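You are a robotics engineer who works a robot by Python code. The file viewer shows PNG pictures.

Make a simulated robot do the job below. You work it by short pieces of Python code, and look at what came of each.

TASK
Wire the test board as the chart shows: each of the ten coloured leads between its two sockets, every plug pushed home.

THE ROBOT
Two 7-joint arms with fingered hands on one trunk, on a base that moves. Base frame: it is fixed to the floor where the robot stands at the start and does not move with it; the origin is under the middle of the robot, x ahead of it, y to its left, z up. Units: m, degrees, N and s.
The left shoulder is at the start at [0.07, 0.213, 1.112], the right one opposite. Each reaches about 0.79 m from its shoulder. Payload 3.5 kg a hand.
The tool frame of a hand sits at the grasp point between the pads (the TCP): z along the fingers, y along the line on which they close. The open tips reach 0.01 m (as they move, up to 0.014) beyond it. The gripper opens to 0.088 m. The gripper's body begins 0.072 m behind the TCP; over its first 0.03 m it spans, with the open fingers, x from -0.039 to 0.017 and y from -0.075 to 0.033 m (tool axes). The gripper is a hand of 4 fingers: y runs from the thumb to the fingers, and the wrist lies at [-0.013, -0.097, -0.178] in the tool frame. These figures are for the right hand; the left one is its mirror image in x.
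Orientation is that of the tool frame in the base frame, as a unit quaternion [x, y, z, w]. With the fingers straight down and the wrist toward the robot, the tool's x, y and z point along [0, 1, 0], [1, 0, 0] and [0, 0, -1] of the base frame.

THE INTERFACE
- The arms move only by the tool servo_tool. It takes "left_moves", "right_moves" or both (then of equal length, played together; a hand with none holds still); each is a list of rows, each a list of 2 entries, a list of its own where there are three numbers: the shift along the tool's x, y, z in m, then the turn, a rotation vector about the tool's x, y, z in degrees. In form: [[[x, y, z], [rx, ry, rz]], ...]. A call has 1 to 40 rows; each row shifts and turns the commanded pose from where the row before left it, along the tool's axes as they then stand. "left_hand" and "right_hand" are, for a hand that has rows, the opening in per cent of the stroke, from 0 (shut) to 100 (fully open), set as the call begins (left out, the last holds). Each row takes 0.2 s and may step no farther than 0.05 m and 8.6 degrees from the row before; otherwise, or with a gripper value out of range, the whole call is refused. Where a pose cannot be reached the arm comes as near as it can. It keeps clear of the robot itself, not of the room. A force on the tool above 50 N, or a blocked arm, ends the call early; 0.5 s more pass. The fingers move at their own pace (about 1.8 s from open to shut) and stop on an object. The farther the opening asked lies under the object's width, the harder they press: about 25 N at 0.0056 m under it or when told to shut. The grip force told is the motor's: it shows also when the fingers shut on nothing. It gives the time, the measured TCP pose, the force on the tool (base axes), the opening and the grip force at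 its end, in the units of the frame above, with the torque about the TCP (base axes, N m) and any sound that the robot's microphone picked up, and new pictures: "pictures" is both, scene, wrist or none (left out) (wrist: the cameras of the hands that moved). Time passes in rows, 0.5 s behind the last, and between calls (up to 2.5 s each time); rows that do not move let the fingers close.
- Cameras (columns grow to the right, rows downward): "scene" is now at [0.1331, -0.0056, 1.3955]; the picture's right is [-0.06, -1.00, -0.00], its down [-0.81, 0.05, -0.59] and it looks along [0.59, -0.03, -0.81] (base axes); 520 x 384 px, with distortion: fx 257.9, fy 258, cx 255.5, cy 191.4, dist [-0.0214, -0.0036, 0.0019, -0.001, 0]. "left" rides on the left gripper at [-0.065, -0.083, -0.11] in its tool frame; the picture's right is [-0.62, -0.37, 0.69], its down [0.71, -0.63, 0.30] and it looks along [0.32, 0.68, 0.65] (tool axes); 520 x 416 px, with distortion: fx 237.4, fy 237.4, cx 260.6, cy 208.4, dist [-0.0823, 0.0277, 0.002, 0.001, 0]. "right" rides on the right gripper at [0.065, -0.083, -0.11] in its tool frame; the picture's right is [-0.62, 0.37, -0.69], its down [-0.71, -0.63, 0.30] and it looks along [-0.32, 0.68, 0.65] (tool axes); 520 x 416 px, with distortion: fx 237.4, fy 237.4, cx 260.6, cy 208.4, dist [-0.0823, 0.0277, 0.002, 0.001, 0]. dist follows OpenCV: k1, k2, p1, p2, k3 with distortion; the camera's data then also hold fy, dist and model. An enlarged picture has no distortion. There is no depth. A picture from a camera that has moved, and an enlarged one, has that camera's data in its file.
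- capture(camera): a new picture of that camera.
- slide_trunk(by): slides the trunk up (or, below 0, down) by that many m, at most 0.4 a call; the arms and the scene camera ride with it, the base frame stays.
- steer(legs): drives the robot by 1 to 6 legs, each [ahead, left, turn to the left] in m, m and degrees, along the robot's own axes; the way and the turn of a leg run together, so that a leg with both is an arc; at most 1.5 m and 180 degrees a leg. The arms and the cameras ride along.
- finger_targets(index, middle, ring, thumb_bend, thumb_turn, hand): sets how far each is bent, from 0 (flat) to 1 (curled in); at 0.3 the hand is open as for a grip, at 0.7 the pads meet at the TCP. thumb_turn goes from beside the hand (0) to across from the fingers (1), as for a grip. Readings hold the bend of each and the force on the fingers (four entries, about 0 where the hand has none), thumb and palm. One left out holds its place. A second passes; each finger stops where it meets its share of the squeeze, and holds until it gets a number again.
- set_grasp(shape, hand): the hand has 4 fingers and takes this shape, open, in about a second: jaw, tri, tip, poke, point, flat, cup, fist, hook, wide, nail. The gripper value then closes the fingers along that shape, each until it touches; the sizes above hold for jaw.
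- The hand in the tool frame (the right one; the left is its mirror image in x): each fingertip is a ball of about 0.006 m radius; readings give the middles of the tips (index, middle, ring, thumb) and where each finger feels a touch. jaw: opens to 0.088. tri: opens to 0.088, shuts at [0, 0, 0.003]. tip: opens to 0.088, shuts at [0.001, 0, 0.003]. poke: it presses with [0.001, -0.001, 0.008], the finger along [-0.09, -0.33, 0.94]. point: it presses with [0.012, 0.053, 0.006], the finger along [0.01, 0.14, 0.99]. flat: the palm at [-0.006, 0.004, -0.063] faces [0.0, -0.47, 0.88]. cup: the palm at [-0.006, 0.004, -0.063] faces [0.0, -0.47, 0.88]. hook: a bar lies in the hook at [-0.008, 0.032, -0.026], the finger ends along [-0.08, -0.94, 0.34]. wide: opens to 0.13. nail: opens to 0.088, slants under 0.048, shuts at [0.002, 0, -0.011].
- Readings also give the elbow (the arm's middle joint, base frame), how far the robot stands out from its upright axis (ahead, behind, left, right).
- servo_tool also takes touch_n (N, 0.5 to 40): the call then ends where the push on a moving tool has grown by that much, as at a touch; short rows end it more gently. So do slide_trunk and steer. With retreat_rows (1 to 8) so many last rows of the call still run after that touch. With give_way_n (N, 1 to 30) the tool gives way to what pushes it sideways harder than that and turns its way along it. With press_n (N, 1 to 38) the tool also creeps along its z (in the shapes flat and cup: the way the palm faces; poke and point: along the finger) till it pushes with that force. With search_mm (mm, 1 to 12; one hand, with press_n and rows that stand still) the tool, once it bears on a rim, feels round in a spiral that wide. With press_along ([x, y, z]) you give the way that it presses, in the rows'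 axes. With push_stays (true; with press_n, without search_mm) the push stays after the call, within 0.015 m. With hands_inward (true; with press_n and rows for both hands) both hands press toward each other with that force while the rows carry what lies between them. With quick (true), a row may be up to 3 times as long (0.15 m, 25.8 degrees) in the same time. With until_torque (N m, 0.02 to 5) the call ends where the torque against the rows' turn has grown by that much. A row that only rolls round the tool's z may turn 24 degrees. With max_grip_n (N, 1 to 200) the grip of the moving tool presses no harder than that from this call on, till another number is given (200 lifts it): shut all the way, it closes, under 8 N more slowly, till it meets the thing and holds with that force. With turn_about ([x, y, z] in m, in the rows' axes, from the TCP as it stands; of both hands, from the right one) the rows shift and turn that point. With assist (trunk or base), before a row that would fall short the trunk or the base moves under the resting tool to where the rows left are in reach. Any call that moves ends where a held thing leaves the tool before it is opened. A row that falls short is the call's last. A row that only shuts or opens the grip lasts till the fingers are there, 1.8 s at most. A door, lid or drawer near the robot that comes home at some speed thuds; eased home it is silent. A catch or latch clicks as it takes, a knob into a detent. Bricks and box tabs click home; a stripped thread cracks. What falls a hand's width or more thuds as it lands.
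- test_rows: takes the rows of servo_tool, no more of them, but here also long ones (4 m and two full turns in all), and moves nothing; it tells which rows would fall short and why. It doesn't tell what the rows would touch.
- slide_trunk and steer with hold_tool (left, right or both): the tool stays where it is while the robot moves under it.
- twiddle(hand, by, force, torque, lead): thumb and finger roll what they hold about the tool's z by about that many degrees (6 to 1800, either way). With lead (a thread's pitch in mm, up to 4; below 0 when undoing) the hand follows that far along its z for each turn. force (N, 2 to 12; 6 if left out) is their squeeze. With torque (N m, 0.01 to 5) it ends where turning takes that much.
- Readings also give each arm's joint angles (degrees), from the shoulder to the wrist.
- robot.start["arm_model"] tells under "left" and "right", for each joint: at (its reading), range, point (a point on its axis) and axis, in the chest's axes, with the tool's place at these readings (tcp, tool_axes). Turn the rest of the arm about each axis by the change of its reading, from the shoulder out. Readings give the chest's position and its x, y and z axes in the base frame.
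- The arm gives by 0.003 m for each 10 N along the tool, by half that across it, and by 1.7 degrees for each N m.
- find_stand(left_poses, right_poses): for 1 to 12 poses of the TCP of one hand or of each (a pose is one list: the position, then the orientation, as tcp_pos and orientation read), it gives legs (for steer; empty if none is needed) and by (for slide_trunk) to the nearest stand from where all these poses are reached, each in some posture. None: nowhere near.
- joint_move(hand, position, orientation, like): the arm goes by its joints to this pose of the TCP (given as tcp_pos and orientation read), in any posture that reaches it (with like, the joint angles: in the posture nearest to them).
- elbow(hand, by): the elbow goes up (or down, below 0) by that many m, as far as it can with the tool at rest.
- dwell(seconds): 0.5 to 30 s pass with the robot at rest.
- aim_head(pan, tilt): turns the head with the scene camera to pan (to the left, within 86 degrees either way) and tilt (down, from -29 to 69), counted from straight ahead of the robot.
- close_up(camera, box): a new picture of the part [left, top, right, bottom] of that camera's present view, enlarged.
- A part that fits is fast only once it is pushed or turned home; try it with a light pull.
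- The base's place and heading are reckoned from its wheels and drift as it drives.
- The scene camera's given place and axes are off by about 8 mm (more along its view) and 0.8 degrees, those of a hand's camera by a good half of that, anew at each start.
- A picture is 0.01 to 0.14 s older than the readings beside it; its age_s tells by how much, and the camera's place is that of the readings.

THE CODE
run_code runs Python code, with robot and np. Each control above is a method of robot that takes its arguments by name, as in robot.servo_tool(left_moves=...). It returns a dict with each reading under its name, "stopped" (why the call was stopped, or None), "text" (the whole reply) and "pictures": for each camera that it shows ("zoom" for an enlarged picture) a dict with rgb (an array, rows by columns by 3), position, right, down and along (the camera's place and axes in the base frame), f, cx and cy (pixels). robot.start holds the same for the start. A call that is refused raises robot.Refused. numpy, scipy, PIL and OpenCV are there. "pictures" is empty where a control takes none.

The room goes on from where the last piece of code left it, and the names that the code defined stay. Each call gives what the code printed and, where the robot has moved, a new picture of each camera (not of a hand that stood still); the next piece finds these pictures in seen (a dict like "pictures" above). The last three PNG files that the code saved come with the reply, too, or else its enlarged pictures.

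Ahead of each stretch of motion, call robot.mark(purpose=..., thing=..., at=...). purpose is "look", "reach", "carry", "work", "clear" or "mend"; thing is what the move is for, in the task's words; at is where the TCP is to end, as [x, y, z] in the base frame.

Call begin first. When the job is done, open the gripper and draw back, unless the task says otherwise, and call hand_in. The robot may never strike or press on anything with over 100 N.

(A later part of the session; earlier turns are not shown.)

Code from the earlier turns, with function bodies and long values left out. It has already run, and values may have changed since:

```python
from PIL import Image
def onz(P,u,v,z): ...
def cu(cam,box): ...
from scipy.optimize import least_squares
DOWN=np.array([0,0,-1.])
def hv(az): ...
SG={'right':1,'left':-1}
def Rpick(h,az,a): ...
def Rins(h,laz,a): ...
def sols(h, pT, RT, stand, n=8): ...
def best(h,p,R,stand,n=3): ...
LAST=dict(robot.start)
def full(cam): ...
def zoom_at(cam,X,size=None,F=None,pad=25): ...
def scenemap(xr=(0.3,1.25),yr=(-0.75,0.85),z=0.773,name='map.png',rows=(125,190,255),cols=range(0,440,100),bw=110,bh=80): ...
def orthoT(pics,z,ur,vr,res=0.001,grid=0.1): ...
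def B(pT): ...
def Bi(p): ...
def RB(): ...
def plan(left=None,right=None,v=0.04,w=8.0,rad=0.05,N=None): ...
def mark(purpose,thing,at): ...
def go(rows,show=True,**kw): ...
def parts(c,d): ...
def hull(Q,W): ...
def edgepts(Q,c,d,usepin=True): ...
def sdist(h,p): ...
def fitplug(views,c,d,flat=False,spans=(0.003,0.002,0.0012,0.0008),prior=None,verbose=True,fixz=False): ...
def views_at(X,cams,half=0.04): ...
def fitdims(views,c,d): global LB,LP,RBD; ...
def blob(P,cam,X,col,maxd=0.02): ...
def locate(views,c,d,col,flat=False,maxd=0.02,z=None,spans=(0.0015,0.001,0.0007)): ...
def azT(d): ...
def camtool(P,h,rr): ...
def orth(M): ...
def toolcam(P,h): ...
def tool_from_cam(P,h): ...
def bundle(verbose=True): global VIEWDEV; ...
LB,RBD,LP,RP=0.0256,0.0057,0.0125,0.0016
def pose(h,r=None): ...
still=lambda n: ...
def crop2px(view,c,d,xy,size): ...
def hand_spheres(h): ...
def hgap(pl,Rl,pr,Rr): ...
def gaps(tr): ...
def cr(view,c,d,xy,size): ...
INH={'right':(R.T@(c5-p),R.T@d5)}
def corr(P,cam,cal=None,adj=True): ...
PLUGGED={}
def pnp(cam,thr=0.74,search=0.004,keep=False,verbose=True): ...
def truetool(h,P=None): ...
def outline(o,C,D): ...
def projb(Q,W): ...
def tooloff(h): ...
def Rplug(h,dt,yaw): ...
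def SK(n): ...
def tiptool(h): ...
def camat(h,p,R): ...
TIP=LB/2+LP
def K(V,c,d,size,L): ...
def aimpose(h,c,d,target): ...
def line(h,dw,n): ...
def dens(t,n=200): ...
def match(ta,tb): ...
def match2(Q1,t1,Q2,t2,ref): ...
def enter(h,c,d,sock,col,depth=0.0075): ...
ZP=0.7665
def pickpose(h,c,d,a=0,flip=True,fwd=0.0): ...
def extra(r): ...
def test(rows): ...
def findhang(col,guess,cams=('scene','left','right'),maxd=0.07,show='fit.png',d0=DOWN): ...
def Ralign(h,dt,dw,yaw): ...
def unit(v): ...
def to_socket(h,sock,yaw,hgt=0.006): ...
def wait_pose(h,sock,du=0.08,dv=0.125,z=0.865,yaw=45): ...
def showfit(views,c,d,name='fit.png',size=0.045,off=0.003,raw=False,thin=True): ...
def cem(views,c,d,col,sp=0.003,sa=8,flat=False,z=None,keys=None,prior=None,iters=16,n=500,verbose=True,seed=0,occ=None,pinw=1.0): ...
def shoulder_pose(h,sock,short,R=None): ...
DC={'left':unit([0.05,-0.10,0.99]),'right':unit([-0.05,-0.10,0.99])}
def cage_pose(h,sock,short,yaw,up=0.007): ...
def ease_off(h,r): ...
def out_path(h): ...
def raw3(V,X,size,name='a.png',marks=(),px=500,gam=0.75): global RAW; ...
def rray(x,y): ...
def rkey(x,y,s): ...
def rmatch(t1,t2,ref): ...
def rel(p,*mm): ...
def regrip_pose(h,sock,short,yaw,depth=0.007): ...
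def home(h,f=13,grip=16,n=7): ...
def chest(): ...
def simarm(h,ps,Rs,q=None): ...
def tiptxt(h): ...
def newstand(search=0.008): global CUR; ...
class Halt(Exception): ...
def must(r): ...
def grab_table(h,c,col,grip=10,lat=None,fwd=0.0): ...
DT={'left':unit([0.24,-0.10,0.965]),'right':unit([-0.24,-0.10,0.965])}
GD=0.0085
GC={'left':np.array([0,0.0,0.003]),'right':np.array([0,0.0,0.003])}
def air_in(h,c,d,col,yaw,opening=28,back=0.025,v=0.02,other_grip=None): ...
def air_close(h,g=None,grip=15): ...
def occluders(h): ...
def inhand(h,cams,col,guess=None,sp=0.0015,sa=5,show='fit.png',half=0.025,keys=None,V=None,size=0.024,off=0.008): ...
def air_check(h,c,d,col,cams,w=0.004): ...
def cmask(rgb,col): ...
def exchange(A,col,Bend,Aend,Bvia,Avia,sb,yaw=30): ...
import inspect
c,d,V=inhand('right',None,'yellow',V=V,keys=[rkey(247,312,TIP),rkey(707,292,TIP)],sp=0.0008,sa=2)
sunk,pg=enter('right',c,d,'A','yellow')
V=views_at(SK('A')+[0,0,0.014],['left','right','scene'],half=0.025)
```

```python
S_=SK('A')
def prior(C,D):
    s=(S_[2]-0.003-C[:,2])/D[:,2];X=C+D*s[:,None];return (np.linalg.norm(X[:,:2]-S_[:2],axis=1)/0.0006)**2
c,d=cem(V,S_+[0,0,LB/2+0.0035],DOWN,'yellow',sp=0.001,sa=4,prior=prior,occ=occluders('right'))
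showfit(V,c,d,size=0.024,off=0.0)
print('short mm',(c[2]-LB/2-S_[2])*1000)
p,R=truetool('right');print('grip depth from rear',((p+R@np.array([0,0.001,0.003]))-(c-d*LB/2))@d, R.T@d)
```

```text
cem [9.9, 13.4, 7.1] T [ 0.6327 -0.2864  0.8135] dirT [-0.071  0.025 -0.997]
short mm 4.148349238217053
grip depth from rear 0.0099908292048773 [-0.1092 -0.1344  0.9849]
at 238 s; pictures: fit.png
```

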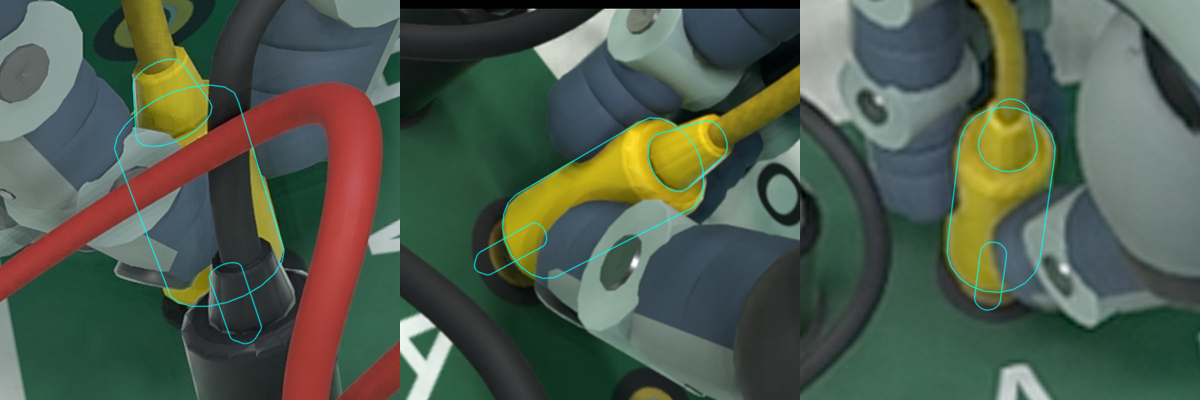

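```python
p0,R=pose('right')
dw=RB()@np.array([-0.0013,0.0003,0])
r=go({'right_moves':line('right',dw,2)+still(5)},show=False,press_n=14,press_along=[float(x) for x in R.T@DOWN],max_grip_n=16)
print(np.round((pose('right')[0]-p0)*1000,1),r['right_contact_force'],tiptxt('right'),r['right_finger forces'],'snap' in r['text'])
```

```text
>> heard: snap
[-1.1 -1.  -5.1] [1.2, -0.5, 13.4] [[8.1, 4.9, 2.3], [-5.1, 7.5, 4.5], [-0.3, -8.7, 2.1]] [9.2, 11.8, 0.0, 0.0, 17.1, 0.1] True
at 240 s; pictures: scene, right
```

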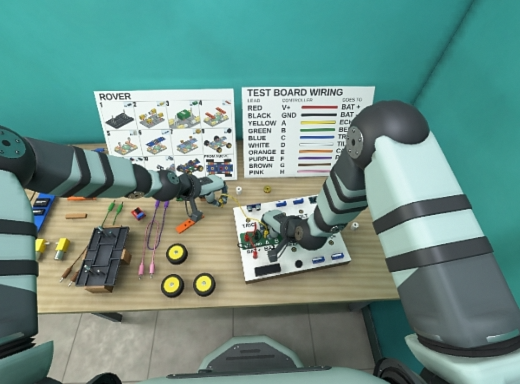

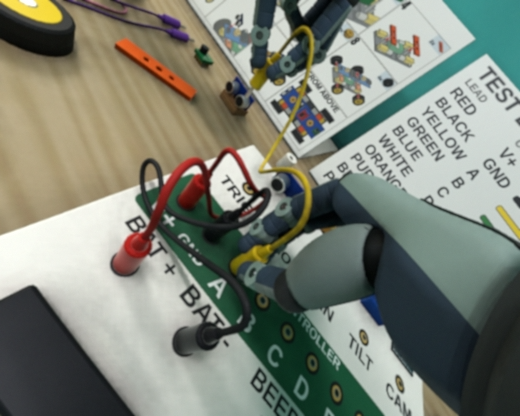

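```python
PLUGGED['A']='yellow'
X=B([0.715,-0.265,0.805])
for cam in('left','right'): pnp(cam,verbose=False)
V=views_at(X,['left','right'],half=0.05)
raw3(V,X,0.05,'a.png',marks=[SK('ECHO'),SK('TRIG'),SK('ECHO')+[0,0,0.018]],px=600)
```

```text
at 240 s; pictures: a.png
```

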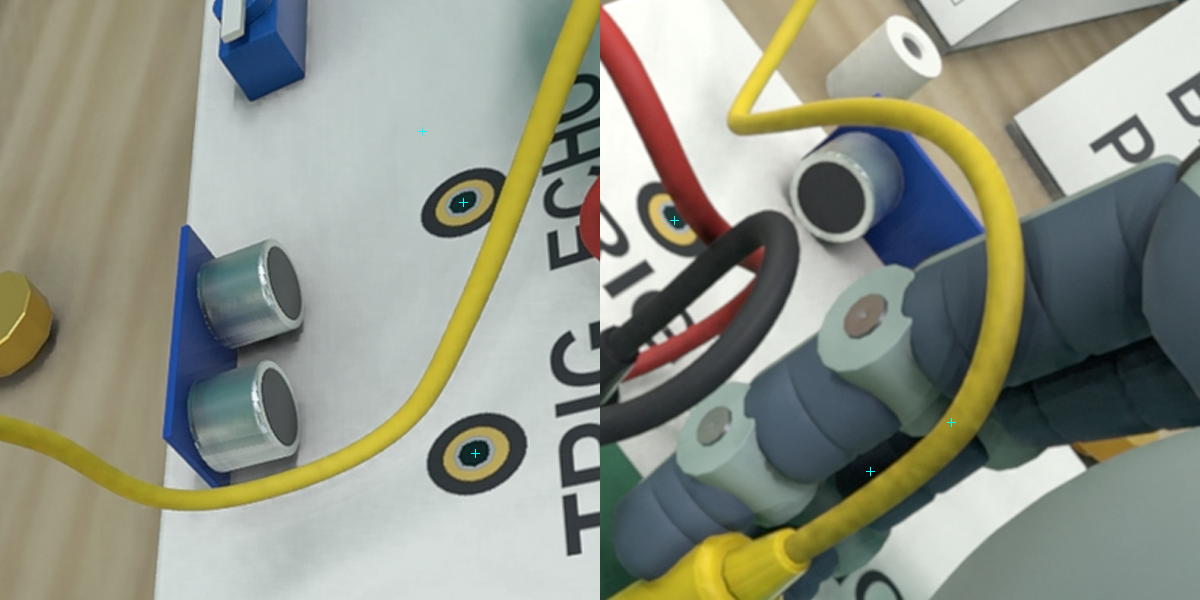

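```python
Q=corr(V[0][1],'left')
for (x,y,z) in [(285,287,0.8085),(280,412,0.8085),(185,228,0.8215),(168,438,0.8215)]:
    k=rkey(x,y,0);print(np.round(Bi(onz(Q,*k[2],z))-Bi(SK('ECHO')),4))
def release(h,sock,col,opening=24):
    PLUGGED[sock]=col
    mark('clear',col+' lead',out_path(h)[-1][0])
    ease_off(h,LAST);INH.pop(h,None)
release('right','A','yellow')
pre,Ri=to_socket('left','ECHO',-35)
wp,Rw=wait_pose('right','ECHO',du=0.06,dv=0.135,z=0.875)
op=out_path('right');pl,Rl=pose('left')
rows,tr=plan(right=op+[(B([0.69,-0.39,0.885]),Rw),(wp,Rw)],left=[(pl+B([0,-0.01,0.01])-B([0,0,0]),Rl),(B([0.705,-0.22,0.88]),Ri),(pre+[0,0,0.03],Ri),(pre,Ri)],v=0.022,rad=0.025)
G=gaps(tr);print(len(G),np.round(G,3));print(test(rows))
```

```text
[0.022  0.0204 0.012 ]
[0.0183 0.0455 0.012 ]
[0.0348 0.0144 0.025 ]
[0.0283 0.0567 0.025 ]
eased F [1.2, 0.4, -1.2]
13 [0.105 0.1   0.093 0.087 0.081 0.076 0.074 0.072 0.07  0.074 0.087 0.097 0.1  ]
TEST: every row is in reach
True
at 240 s; pictures: scene
```

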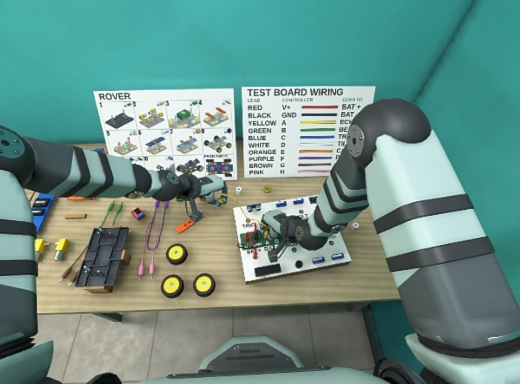

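```python
for k in rows: rows[k]=still(2)+rows[k]
mark('carry','yellow lead',pre)
must(go(rows,right_hand=24));print(tiptxt('left'))
```

```text
left T [ 0.6917 -0.2846  0.8343] F [0.4, -0.2, 0.3] w 0.0042 gf 7.2 q [103.2, 2.1, 34.4, 93.8, 3.2, 22.0, -36.5] elb [ 0.54 -0.02  1.24]
right T [ 0.7535 -0.4206  0.8754] F [0.5, 0.0, 0.4] w 0.021 gf 0.0 q [109.0, 12.6, -8.2, 73.0, -43.1, -17.2, -34.8] elb [ 0.53 -0.51  1.26]
[[-6.6, 5.1, 4.4], [7.9, 5.8, 3.4], [-1.2, -9.1, 1.7]]
at 246 s; pictures: scene, right, left
```

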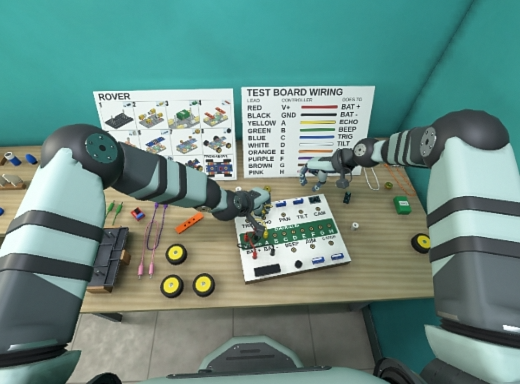

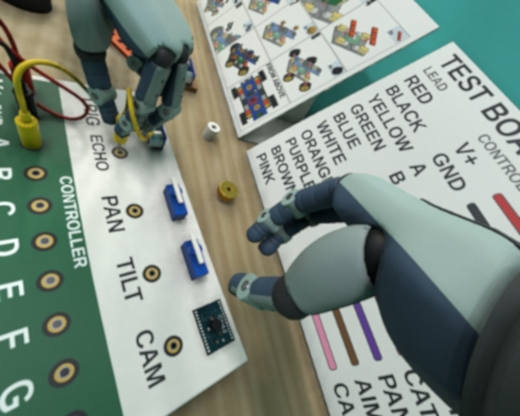

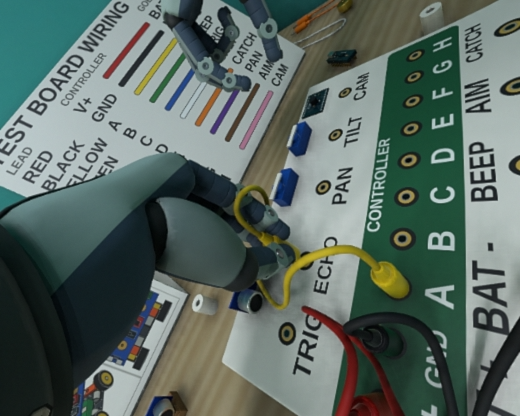

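```python
c,d,V=inhand('left',['right','left'],'yellow')
print('tip',Bi(c+d*TIP),'sock',Bi(SK('ECHO')))
raw3(V,c+d*(TIP-0.01),0.03,'a.png',marks=[c+d*TIP,SK('ECHO')],gam=0.7)
```

```text
cem [21.9, 10.4] T [ 0.6925 -0.2843  0.8255] dirT [ 0.004 -0.038 -0.999]
left in hand c [ 0.0016 -0.0002  0.0093] d [ 0.1014 -0.0878  0.991 ] tip [ 0.0042 -0.0025  0.0344] depth from rear mm 6.5
tip [ 0.6926 -0.2852  0.8002] sock [ 0.6941 -0.2858  0.7965]
at 246 s; pictures: fit.png, a.png
```

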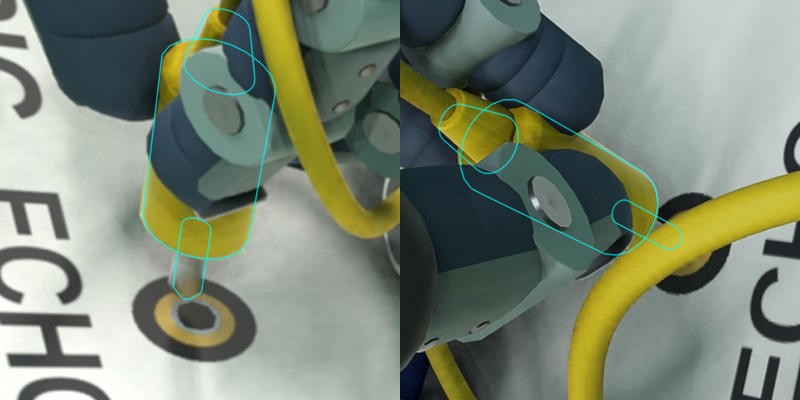

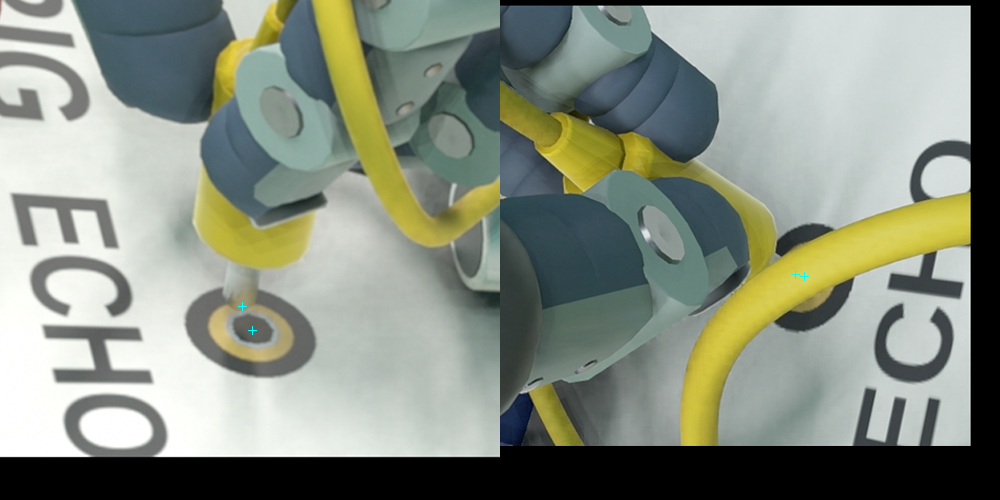

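```python
sunk,pg=enter('left',c,d,'ECHO','yellow')
if sunk>0.004:
    ok=home('left',f=14,n=9);print('snap',ok)
```

```text
rows 7 tip depth mm 5.3 F [1.1, 0.3, 4.5]
pressed mm [-3.2 -1.  -3. ] F [-2.5, -0.5, 13.4] [[-7.0, 1.3, 2.2], [7.9, 10.0, 3.7], [-1.0, -5.3, 0.9]] [13.4, 17.0, 0.0, 0.0, 15.1, 0.0]
snap False
at 249 s; pictures: scene, left
```

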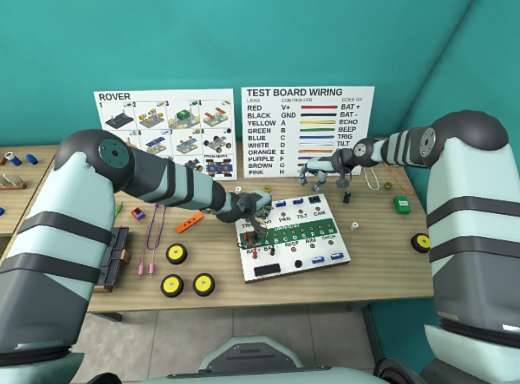

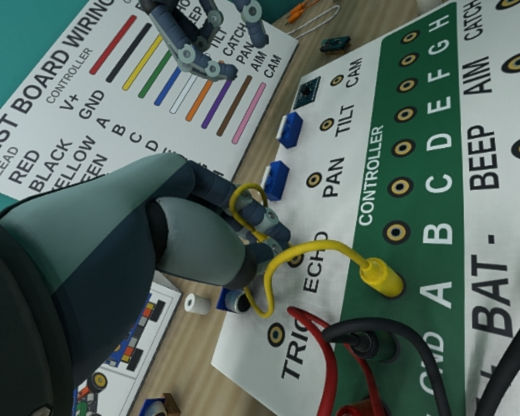

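```python
def seat(h,sock,col,cams=('left','right','scene'),guess=0.003,size=0.026):
    S_=SK(sock)
    for cam in cams:
        if cam!='scene': pnp(cam,verbose=False)
    V=views_at(S_+[0,0,0.014],list(cams),half=0.027)
    def prior(C,D):
        s=(S_[2]-0.003-C[:,2])/D[:,2];X=C+D*s[:,None];return (np.linalg.norm(X[:,:2]-S_[:2],axis=1)/0.0006)**2
    c,d=cem(V,S_+[0,0,LB/2+guess],DOWN,col,sp=0.0015,sa=5,prior=prior,occ=occluders(h) if h else None)
    showfit(V,c,d,size=size,off=0.0)
    print('short mm',round(((c+d*LB/2)[2]-S_[2])*1000,1),'lean deg',round(np.degrees(np.arccos(-d[2])),1))
    return c,d,V
c,d,V=seat('left','ECHO','yellow')
raw3(V,SK('ECHO')+[0,0,0.015],0.03,'a.png',marks=[SK('ECHO')],px=450)
```

```text
cem [4.7, 13.7, 3.6] T [ 0.6961 -0.2878  0.8148] dirT [-0.112  0.094 -0.989]
short mm 5.6 lean deg 8.4
at 249 s; pictures: fit.png, a.png
```

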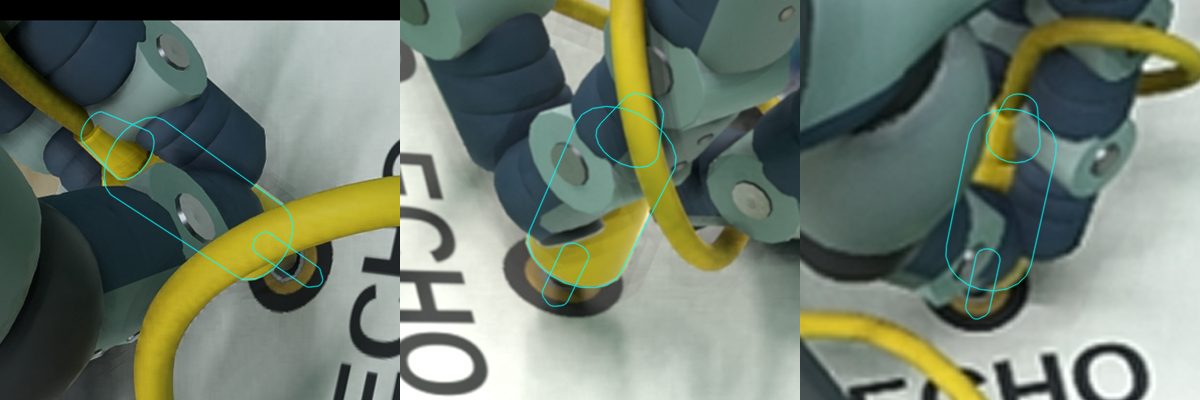

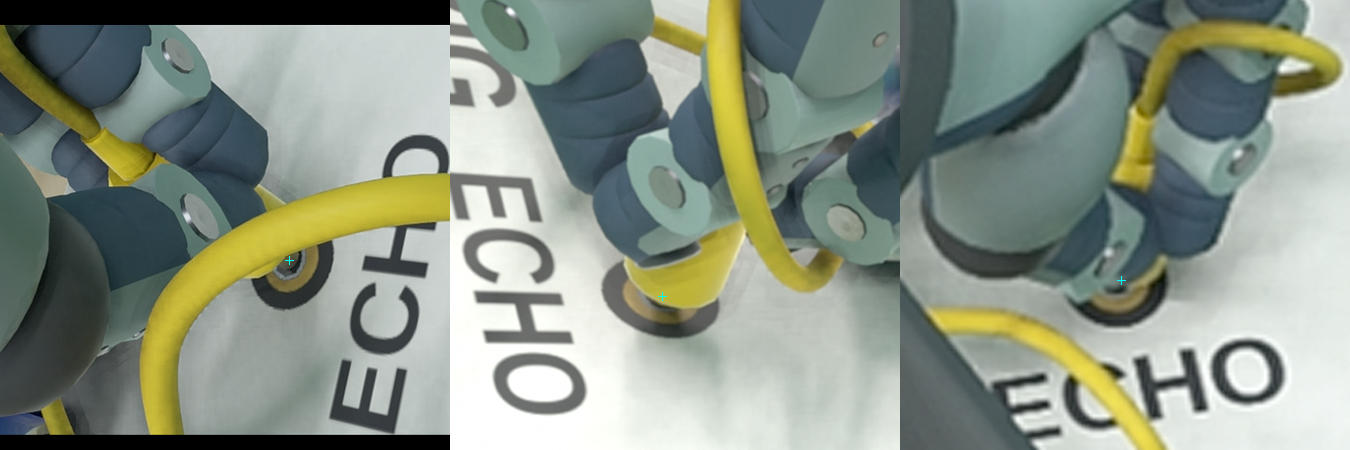

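```python
def gripcentre(h):
    ft=np.array(LAST[h+'_fingertips'])
    s=least_squares(lambda x:[np.linalg.norm(ft[i,:2]-x[:2])-x[2] for i in(0,1,3)]+[(x[2]-0.0092)*0.3],[0,0.0,0.009])
    return np.array([*s.x[:2],ft[[0,1,3],2].mean()]),s.x[2]
g,rr=gripcentre('left');print(g,rr)
for nm,(p,R) in(('true',truetool('left')),('pose',pose('left'))):
    print(nm,np.round((Bi(p+R@g)-Bi(SK('ECHO')))*1000,1))
print(RB().T@np.array(LAST['left_contact_force']),LAST['left_torque'],LAST['left_touch'])
```

```text
[0.0018 0.0033 0.0023] 0.00905247002504065
true [ 1.9 -1.6 23.3]
pose [ 0.3 -1.7 23.7]
[-2.5412  0.2062 13.4   ] [0.01, -0.09, 0.0] [[-0.0041, 0.0023, 0.0079], [0.0059, 0.0083, 0.0059], None, [0.0, -0.0016, 0.0022]]
at 249 s; pictures: none, as the robot has not moved
```

```python
def presson(h,dT,f=14,grip=16,n=5):
    p0,R=pose(h);dw=RB()@np.array([dT[0],dT[1],0.])
    r=go({h+'_moves':line(h,dw,2)+still(n)},show=False,press_n=f,press_along=[float(x) for x in R.T@DOWN],max_grip_n=grip)
    print(np.round(RB().T@(pose(h)[0]-p0)*1000,1),np.round(RB().T@np.array(r[h+'_contact_force']),1),tiptxt(h),r[h+'_finger forces'])
    return 'snap' in r['text']
ok=presson('left',[-0.0025,0.002]);print(ok)
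```

```text
[ 0.1  2.1 -0.8] [-0.  -1.2 12.8] [[-7.1, 1.5, 2.1], [7.8, 11.5, 3.9], [-0.8, -3.7, 1.8]] [11.8, 16.3, 0.0, 0.0, 13.6, 0.0]
False
at 251 s; pictures: scene
```

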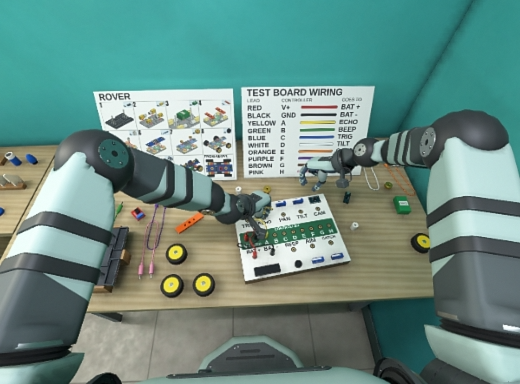

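```python
mark('mend','yellow lead',pose('left')[0])
ease_off('left',LAST)
r=go({'left_moves':still(3)},show=False,left_hand=22)
print(tiptxt('left'),r['left_contact_force'])
c,d,V=seat('left','ECHO','yellow',guess=0.005)
print(DC,GC,DT,GD)
```

```text
eased F [2.7, -1.2, 0.9]
[[-6.5, 15.2, 3.5], [7.7, 12.8, 1.9], [-0.9, -8.8, 0.8]] [0.6, -0.1, 1.0]
cem [15.4, 22.9, 11.0] T [ 0.6935 -0.2861  0.8142] dirT [ 0.01   0.008 -1.   ]
short mm 4.9 lean deg 0.8
{'left': array([ 0.0502, -0.1004,  0.9937]), 'right': array([-0.0502, -0.1004,  0.9937])} {'left': array([0.   , 0.   , 0.003]), 'right': array([0.   , 0.   , 0.003])} {'left': array([ 0.2401, -0.1001,  0.9656]), 'right': array([-0.2401, -0.1001,  0.9656])} 0.0085
at 254 s; pictures: scene, left, fit.png
```

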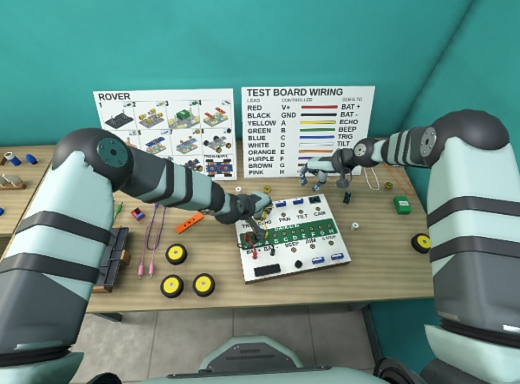

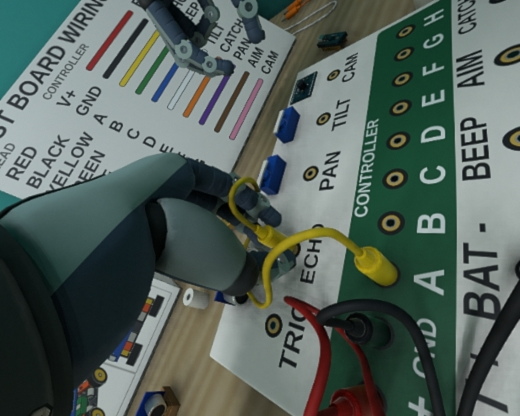

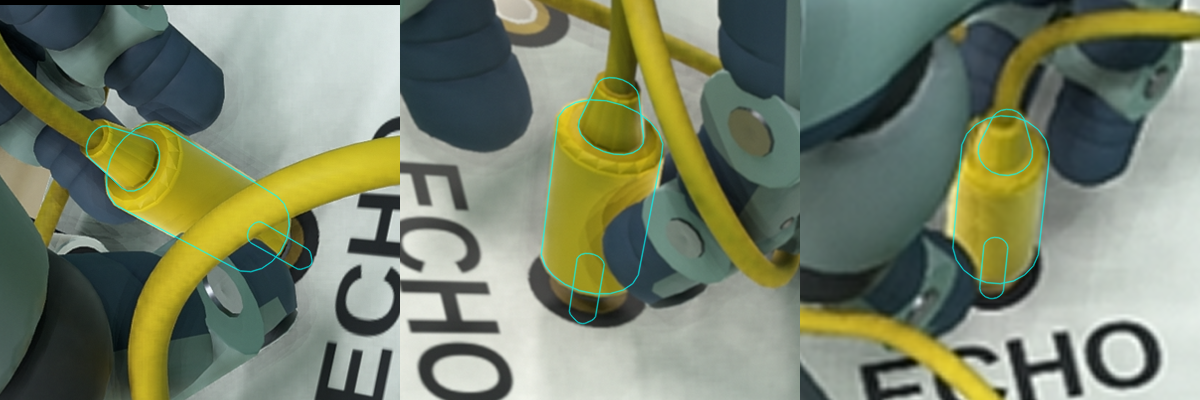

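```python
pg,Rg=regrip_pose('left','ECHO',0.0049,-35)
print(np.round((Bi(pg)-Bi(pose('left')[0]))*1000,1))
rows,tr=plan(left=[(pg,Rg)],v=0.004)
mark('mend','yellow lead',pg)
must(go(rows,show=False))
r=go({'left_moves':still(1)},show=False,max_grip_n=11,left_hand=0)
print(tiptxt('left'),r['left_finger forces'],r['left_contact_force'],gripcentre('left'))
ok=home('left',f=14,grip=11,n=9);print(ok)
```

```text
[ 3.8 -2.1  3. ]
[[-6.4, 10.0, 3.1], [8.5, 7.8, 4.4], [-0.2, -10.6, 1.6]] [0.4, 0.5, 0.1, 0.0, 0.2, 0.0] [0.1, -0.3, 0.2] (array([-0.0002,  0.0007,  0.003 ]), np.float64(0.01117976025820493))
>> heard: snap
pressed mm [  0.3   0.5 -11.7] F [-1.5, 1.7, 7.2] [[-7.6, 9.7, 4.1], [7.4, 0.3, 0.2], [0.0, -6.7, 1.3]] [8.1, 5.0, 0.0, 0.0, 10.1, 0.0]
True
at 258 s; pictures: scene, left
```

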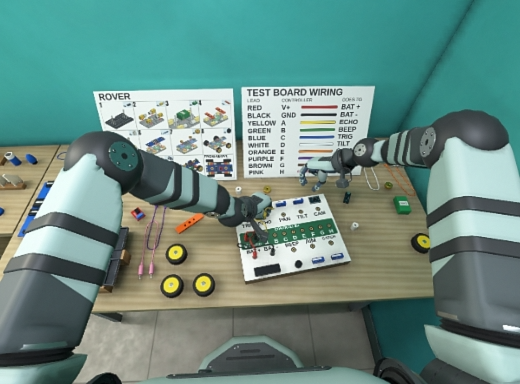

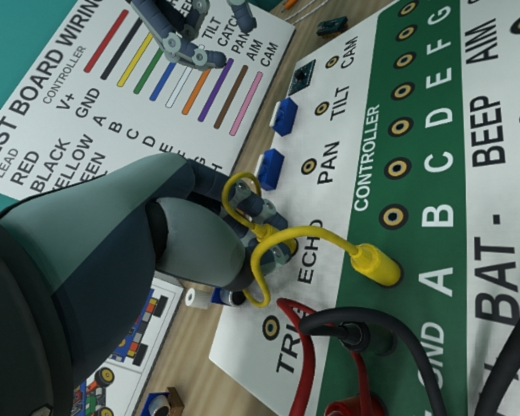

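```python
import os,glob
print([(f_,int(os.path.getmtime(f_))%100000) for f_ in sorted(glob.glob('*.png'),key=os.path.getmtime)])
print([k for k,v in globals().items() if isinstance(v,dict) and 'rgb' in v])
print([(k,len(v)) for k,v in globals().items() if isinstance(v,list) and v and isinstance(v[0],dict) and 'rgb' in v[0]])
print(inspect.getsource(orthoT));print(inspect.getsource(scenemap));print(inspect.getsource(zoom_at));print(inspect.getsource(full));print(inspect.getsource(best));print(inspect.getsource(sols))
```

```text
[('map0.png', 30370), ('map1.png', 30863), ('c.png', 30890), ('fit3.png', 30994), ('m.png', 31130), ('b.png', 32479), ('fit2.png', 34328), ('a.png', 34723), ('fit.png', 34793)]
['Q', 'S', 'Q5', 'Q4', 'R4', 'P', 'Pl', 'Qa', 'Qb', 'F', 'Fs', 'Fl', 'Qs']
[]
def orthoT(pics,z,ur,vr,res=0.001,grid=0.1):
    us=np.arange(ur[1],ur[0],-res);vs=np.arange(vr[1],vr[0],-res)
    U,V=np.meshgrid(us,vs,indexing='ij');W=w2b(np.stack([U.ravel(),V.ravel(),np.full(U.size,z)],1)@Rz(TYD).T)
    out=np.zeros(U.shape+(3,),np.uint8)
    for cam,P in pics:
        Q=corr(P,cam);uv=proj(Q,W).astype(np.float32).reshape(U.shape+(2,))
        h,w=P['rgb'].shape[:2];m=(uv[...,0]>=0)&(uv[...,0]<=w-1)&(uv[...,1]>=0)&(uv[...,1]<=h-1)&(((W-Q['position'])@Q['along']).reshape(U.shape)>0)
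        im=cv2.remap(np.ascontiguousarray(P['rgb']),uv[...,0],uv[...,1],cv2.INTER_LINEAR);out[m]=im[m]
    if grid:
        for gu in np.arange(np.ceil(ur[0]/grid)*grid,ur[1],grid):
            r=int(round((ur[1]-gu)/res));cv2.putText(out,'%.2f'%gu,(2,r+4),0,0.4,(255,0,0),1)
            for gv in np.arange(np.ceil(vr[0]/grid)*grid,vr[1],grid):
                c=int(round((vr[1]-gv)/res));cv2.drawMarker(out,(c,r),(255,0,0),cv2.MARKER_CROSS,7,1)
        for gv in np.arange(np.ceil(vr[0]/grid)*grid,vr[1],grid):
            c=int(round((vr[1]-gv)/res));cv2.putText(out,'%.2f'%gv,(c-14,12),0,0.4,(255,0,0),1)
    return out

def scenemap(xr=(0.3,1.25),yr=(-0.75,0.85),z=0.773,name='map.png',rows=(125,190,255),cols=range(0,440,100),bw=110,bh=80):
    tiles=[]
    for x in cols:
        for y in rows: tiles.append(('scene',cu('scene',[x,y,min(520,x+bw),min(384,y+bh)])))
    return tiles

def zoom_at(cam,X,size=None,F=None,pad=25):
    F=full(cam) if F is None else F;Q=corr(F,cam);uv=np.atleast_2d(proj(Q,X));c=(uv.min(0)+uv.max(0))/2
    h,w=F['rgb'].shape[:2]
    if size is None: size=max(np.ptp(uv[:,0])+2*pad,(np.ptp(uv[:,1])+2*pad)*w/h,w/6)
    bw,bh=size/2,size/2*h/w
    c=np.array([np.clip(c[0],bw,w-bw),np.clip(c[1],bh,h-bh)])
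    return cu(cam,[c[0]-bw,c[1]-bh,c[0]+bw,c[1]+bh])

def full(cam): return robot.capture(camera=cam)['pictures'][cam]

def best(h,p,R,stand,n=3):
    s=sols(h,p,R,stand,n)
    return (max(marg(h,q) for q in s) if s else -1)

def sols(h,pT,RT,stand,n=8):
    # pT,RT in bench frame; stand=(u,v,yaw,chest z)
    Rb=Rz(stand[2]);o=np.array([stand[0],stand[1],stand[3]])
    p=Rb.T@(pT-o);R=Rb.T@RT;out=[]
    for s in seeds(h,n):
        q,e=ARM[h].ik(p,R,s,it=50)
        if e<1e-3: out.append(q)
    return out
at 258 s; pictures: none, as the robot has not moved
```

View /map1.png

```text
The path /map1.png does not exist. Please provide a valid path.
```

```python
print(os.getcwd())
for f_ in('map0.png','map1.png'):
    im=Image.open(f_);print(im.size);im.save('v_'+f_)
```

```text
/workdir/runs/start0
(1600, 950)
(1451, 700)
at 258 s; pictures: v_map0.png, v_map1.png
```

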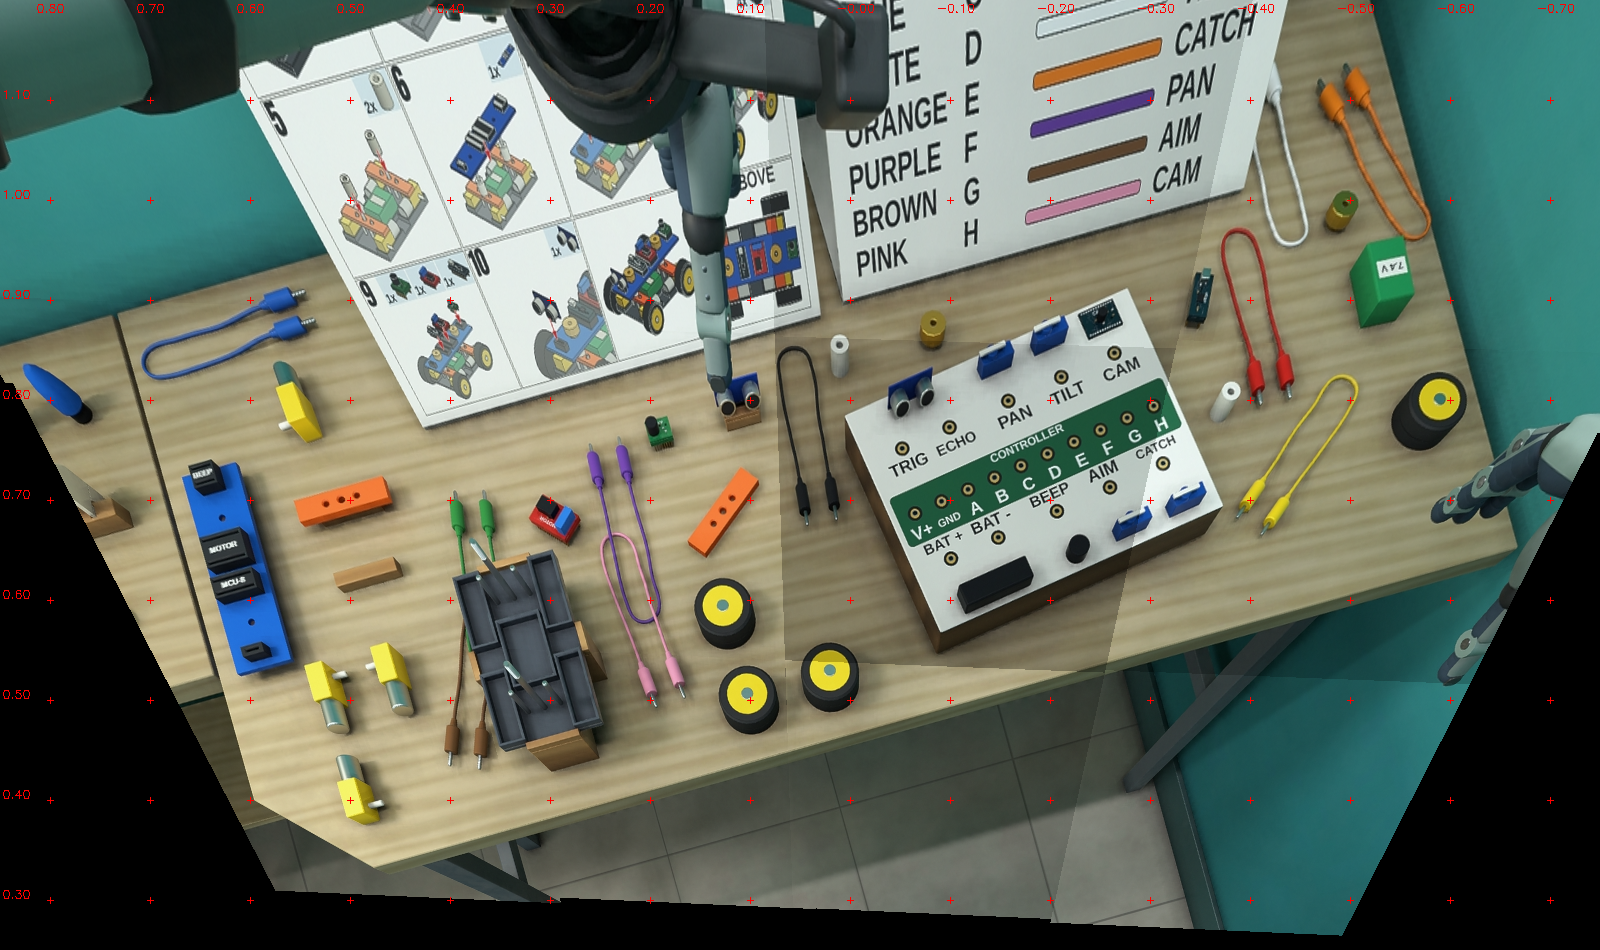

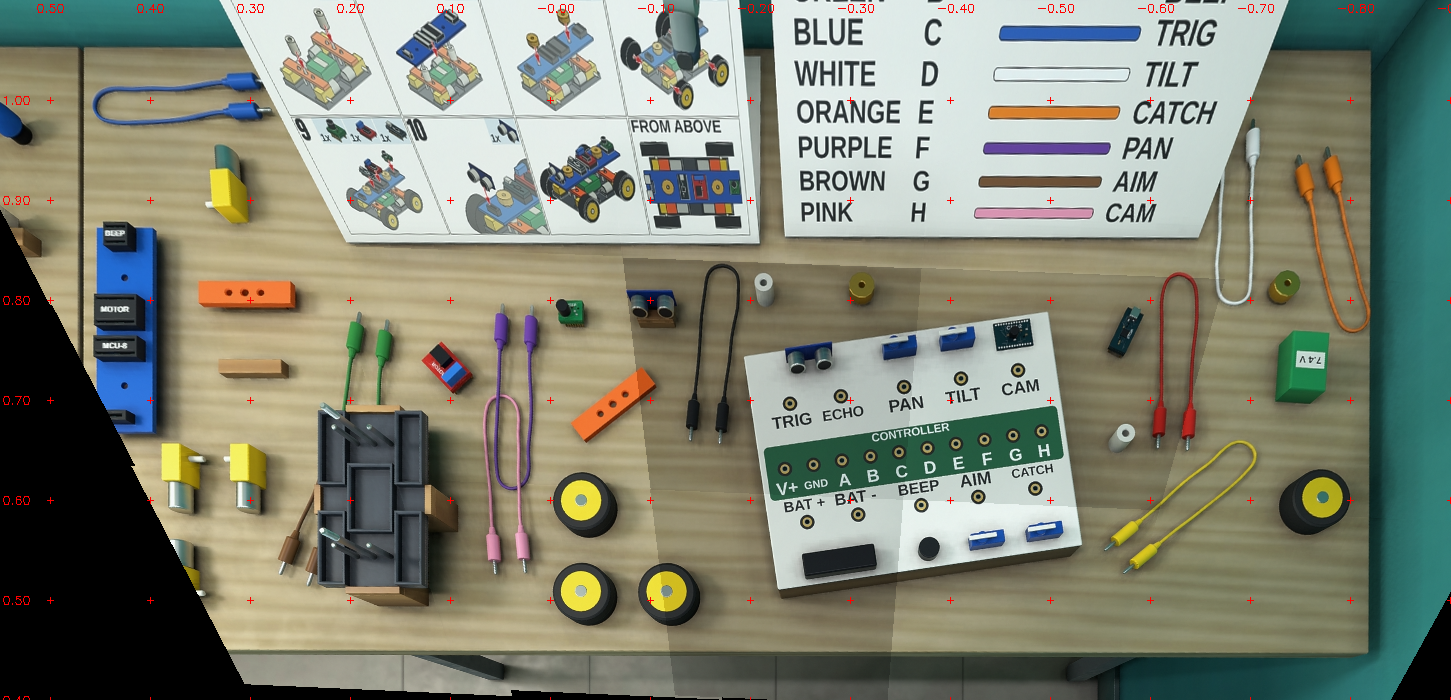

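```python
print(SG)
release('left','ECHO','yellow')
cg=B([0.765,0.194,ZP]);dg=RB()@hv(-11)
pg,Rg=pickpose('left',cg,dg,flip=False)
print(np.round(RB().T@Rg,2))
p,R=pose('left')
sbR=(B([0.655,-0.445,0.915]),RB()@Rins('right',-60,76))
rows,tr=plan(left=[(p+[0,0,0.03],R),(p+[0,0,0.085]+RB()@np.array([0.0,0.02,0]),R),(B([0.74,0.0,0.94]),Rg),(pg+[0,0,0.085],Rg)],right=[sbR],v=0.045,rad=0.04)
print(len(rows['left_moves']),gaps(tr).min());assert test(rows)
for k in rows: rows[k]=still(3)+rows[k]
mark('reach','green lead',pg+[0,0,0.085])
must(go(rows,left_hand=24,right_hand=45))
```

```text
{'right': 1, 'left': -1}
eased F [-0.1, 0.6, 1.0]
[[ 0.98 -0.19  0.  ]
 [-0.19 -0.98  0.  ]
 [ 0.    0.   -1.  ]]
18 0.101451304834895
TEST: left hand would fall short: row 15, 16, 17, 18 (row 15: the arm is stretched; short by 0.028 m and 0.0 degrees; no clear posture reaches the last pose from here; it does with the base 0.1 m ahead and 0.0 to the left and the trunk moved by -0.15; it does with the tool turned by [23.0, -19.0, 0.0] degrees about the base axes; with assist the robot looks for a place from which the rows are in reach)
Traceback (most recent call last):
  File "code150", line 9, in <module>
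    print(len(rows['left_moves']),gaps(tr).min());assert test(rows)
                                                         ~~~~^^^^^^
AssertionError
at 258 s; pictures: scene
```

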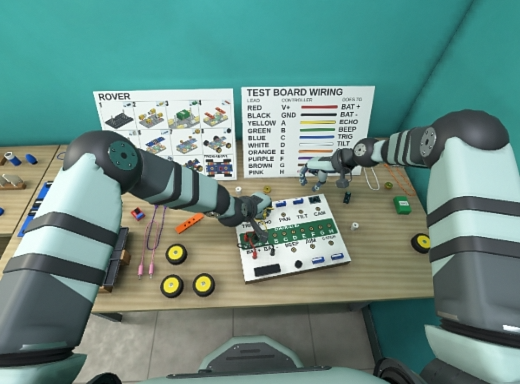

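```python
print(LAST['text'][-900:])
def RinsT(h,yaw): return RB().T@Rplug(h,DC[h],yaw)
def pk(h,u,v,az,flip,a=0,dz=0): return (np.array([u,v,ZP+0.004+dz]),Rpick(h,az+(180 if flip else 0),a))
K={'g1f':('left',)+pk('left',0.765,0.194,-11,True),'g1n':('left',)+pk('left',0.765,0.194,-11,False),
   'g2f':('left',)+pk('left',0.759,0.164,-11,True),'g2n':('left',)+pk('left',0.759,0.164,-11,False),
   'g2f_up':('left',)+pk('left',0.72,0.164,-11,True,dz=0.33),
   'bl':('left',)+pk('left',0.99,0.303,-91,True),'bl_up':('left',)+pk('left',0.95,0.33,-91,True,dz=0.33),
   'B':('right',np.array([0.636,-0.315,0.82]),RinsT('right',25)),'BEEP':('left',np.array([0.589,-0.364,0.82]),RinsT('left',-35)),'BEEPr':('right',np.array([0.589,-0.364,0.82]),RinsT('right',35)),
   'TRIG':('left',np.array([0.687,-0.2365,0.82]),RinsT('left',-35)),'upR':('right',np.array([0.66,-0.33,1.125]),RinsT('right',30)),'upL':('left',np.array([0.62,-0.33,1.17]),RinsT('left',-86))}
for st in [(0.18,-0.233,0,1.19),(0.18,-0.233,0,1.12),(0.24,-0.2,0,1.15),(0.28,-0.15,0,1.15),(0.28,-0.1,0,1.1)]:
    print(st,{k:round(float(best(v[0],v[1],v[2],st,4)),1) for k,v in K.items()})
```

```text
tcp_pos: [0.8379, -0.1964, 0.8747]
right_orientation: [0.25, 0.962, 0.027, -0.103]
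right_contact_force: [0.0, 0.2, 0.1]
right_torque: [0.04, -0.01, -0.02]
right_grip_width: 0.021
right_finger_force: 0.0
right_shape: tri
right_bend: [0.61, 0.6, 0.95, 0.61, 1.0]
right_finger forces: [0.1, 0.1, 0.0, 0.0, 0.0, 0.0]
right_fingertips: [[0.0068, 0.0156, 0.0023], [-0.0067, 0.0171, 0.0026], [-0.0208, -0.0058, -0.0472], [-0.0015, -0.0175, 0.0027]]
right_joint angles: [109.0, 12.6, -8.1, 72.9, -43.1, -17.3, -34.8]
right_elbow: [0.6488, -0.3476, 1.2574]
left joints allow a turn about the tool's z of: [100.0, -80.0]
trunk travel left (down, up): [-0.755, 0.085]
robot x, y, heading: [0.2329, -0.1747, 16.2]
stands out: [0.632, 0.265, 0.273, 0.384]
chest position: [0.2363, -0.174, 1.1918]
chest axes: [[0.961, 0.2766, -0.0037], [-0.2766, 0.961, 0.0008], [0.0038, 0.0003, 1.0]]
head pan, tilt: [-3.3, 53.7]
(0.18, -0.233, 0, 1.19) {'g1f': 33.9, 'g1n': -1.0, 'g2f': 31.8, 'g2n': -1.0, 'g2f_up': 28.4, 'bl': -1.0, 'bl_up': -1.0, 'B': 28.8, 'BEEP': 31.6, 'BEEPr': 22.4, 'TRIG': 48.3, 'upR': 4.6, 'upL': 36.7}
(0.18, -0.233, 0, 1.12) {'g1f': 33.0, 'g1n': -1.0, 'g2f': 30.1, 'g2n': -1.0, 'g2f_up': 24.3, 'bl': -1.0, 'bl_up': -1.0, 'B': 21.3, 'BEEP': 19.1, 'BEEPr': 13.3, 'TRIG': 39.9, 'upR': 27.7, 'upL': 32.9}
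(0.24, -0.2, 0, 1.15) {'g1f': 31.8, 'g1n': -1.0, 'g2f': 33.2, 'g2n': 28.6, 'g2f_up': 13.9, 'bl': -1.0, 'bl_up': -1.0, 'B': 11.6, 'BEEP': 24.1, 'BEEPr': 6.2, 'TRIG': 33.1, 'upR': -1.0, 'upL': 35.5}
(0.28, -0.15, 0, 1.15) {'g1f': 26.2, 'g1n': 53.4, 'g2f': 22.3, 'g2n': 57.1, 'g2f_up': 8.1, 'bl': -1.0, 'bl_up': 9.2, 'B': 4.7, 'BEEP': 3.6, 'BEEPr': -1.0, 'TRIG': 26.6, 'upR': -1.0, 'upL': 28.0}
(0.28, -0.1, 0, 1.1) {'g1f': 23.1, 'g1n': 57.1, 'g2f': 18.1, 'g2n': 55.6, 'g2f_up': 5.5, 'bl': -1.0, 'bl_up': 27.8, 'B': -1.0, 'BEEP': 4.8, 'BEEPr': -1.0, 'TRIG': 18.3, 'upR': 7.2, 'upL': 17.1}
at 258 s; pictures: none, as the robot has not moved
```

```python
pg,Rg=pickpose('left',cg,dg,flip=True)
p,R=pose('left')
rows,tr=plan(left=[(p+[0,0,0.03],R),(p+[0,0,0.085]+RB()@np.array([0.0,0.02,0]),R),(B([0.73,0.05,0.94]),RB()@Rpick('left',169-25,0)),(pg+[0,0,0.075],Rg)],right=[sbR],v=0.045,rad=0.04)
print(len(rows['left_moves']),gaps(tr).min());assert test(rows)
for k in rows: rows[k]=still(3)+rows[k]
mark('reach','green lead',pg+[0,0,0.075])
must(go(rows,left_hand=24,right_hand=45))
```

```text
20 0.1014661642625729
TEST: every row is in reach
left T [0.7639 0.1954 0.8443] F [-0.1, 0.0, -0.5] w 0.0221 gf 0.0 q [98.3, 18.7, 21.7, 55.2, 55.7, -9.2, 32.5] elb [0.53 0.06 1.2 ]
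right T [ 0.6541 -0.4458  0.916 ] F [-0.4, -1.4, 0.2] w 0.0363 gf 0.2 q [128.9, 13.7, -17.8, 111.6, -41.5, 1.1, -40.4] elb [ 0.49 -0.53  1.35]
at 264 s; pictures: scene, right, left
```

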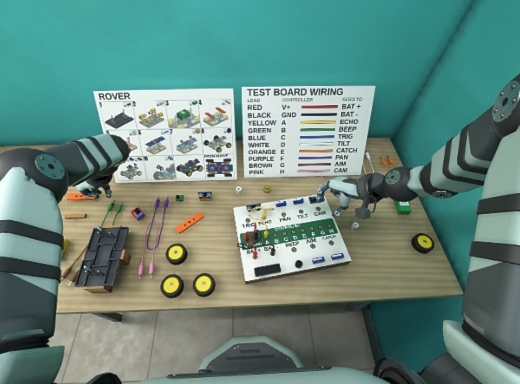

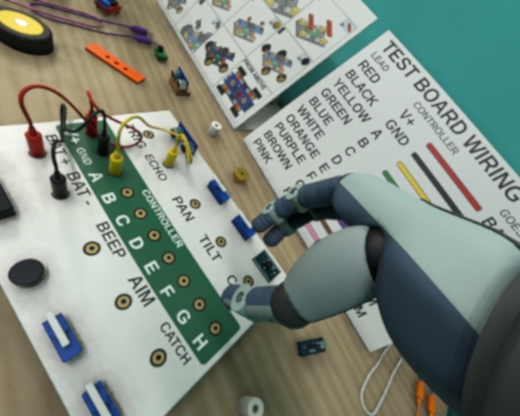

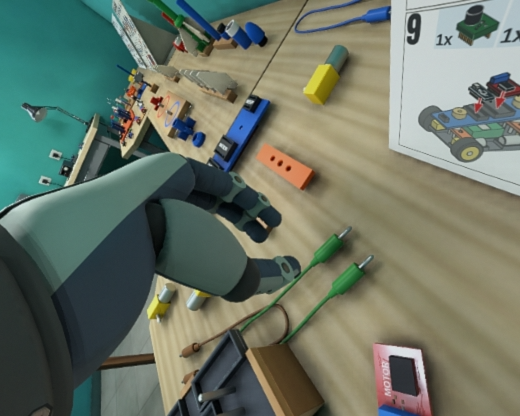

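```python
P1=cu('left',[170,270,340,406]);P2=cu('scene',[55,195,145,300])
a=P1['rgb'];b=P2['rgb']
Image.fromarray(a).resize((a.shape[1]*2,a.shape[0]*2),Image.LANCZOS).save('a.png');Image.fromarray(b).resize((b.shape[1]*2,b.shape[0]*2),Image.LANCZOS).save('b.png')
GP=[]
for c0 in([0.765,0.194,ZP],[0.759,0.164,ZP]):
    V=views_at(B(c0),['scene','left'],half=0.03)
    c,d=cem(V,B(c0),dg,'green',sp=0.004,sa=8,flat=True,z=ZP);GP.append((c,d,V))
showfit(GP[0][2],GP[0][0],GP[0][1],size=0.035)
```

```text
cem [20.5, 30.7] T [0.7703 0.2077 0.7665] dirT [ 0.983 -0.185  0.   ]
cem [21.8, 30.9] T [0.7624 0.1789 0.7665] dirT [ 0.989 -0.146  0.   ]
at 264 s; pictures: a.png, b.png, fit.png
```

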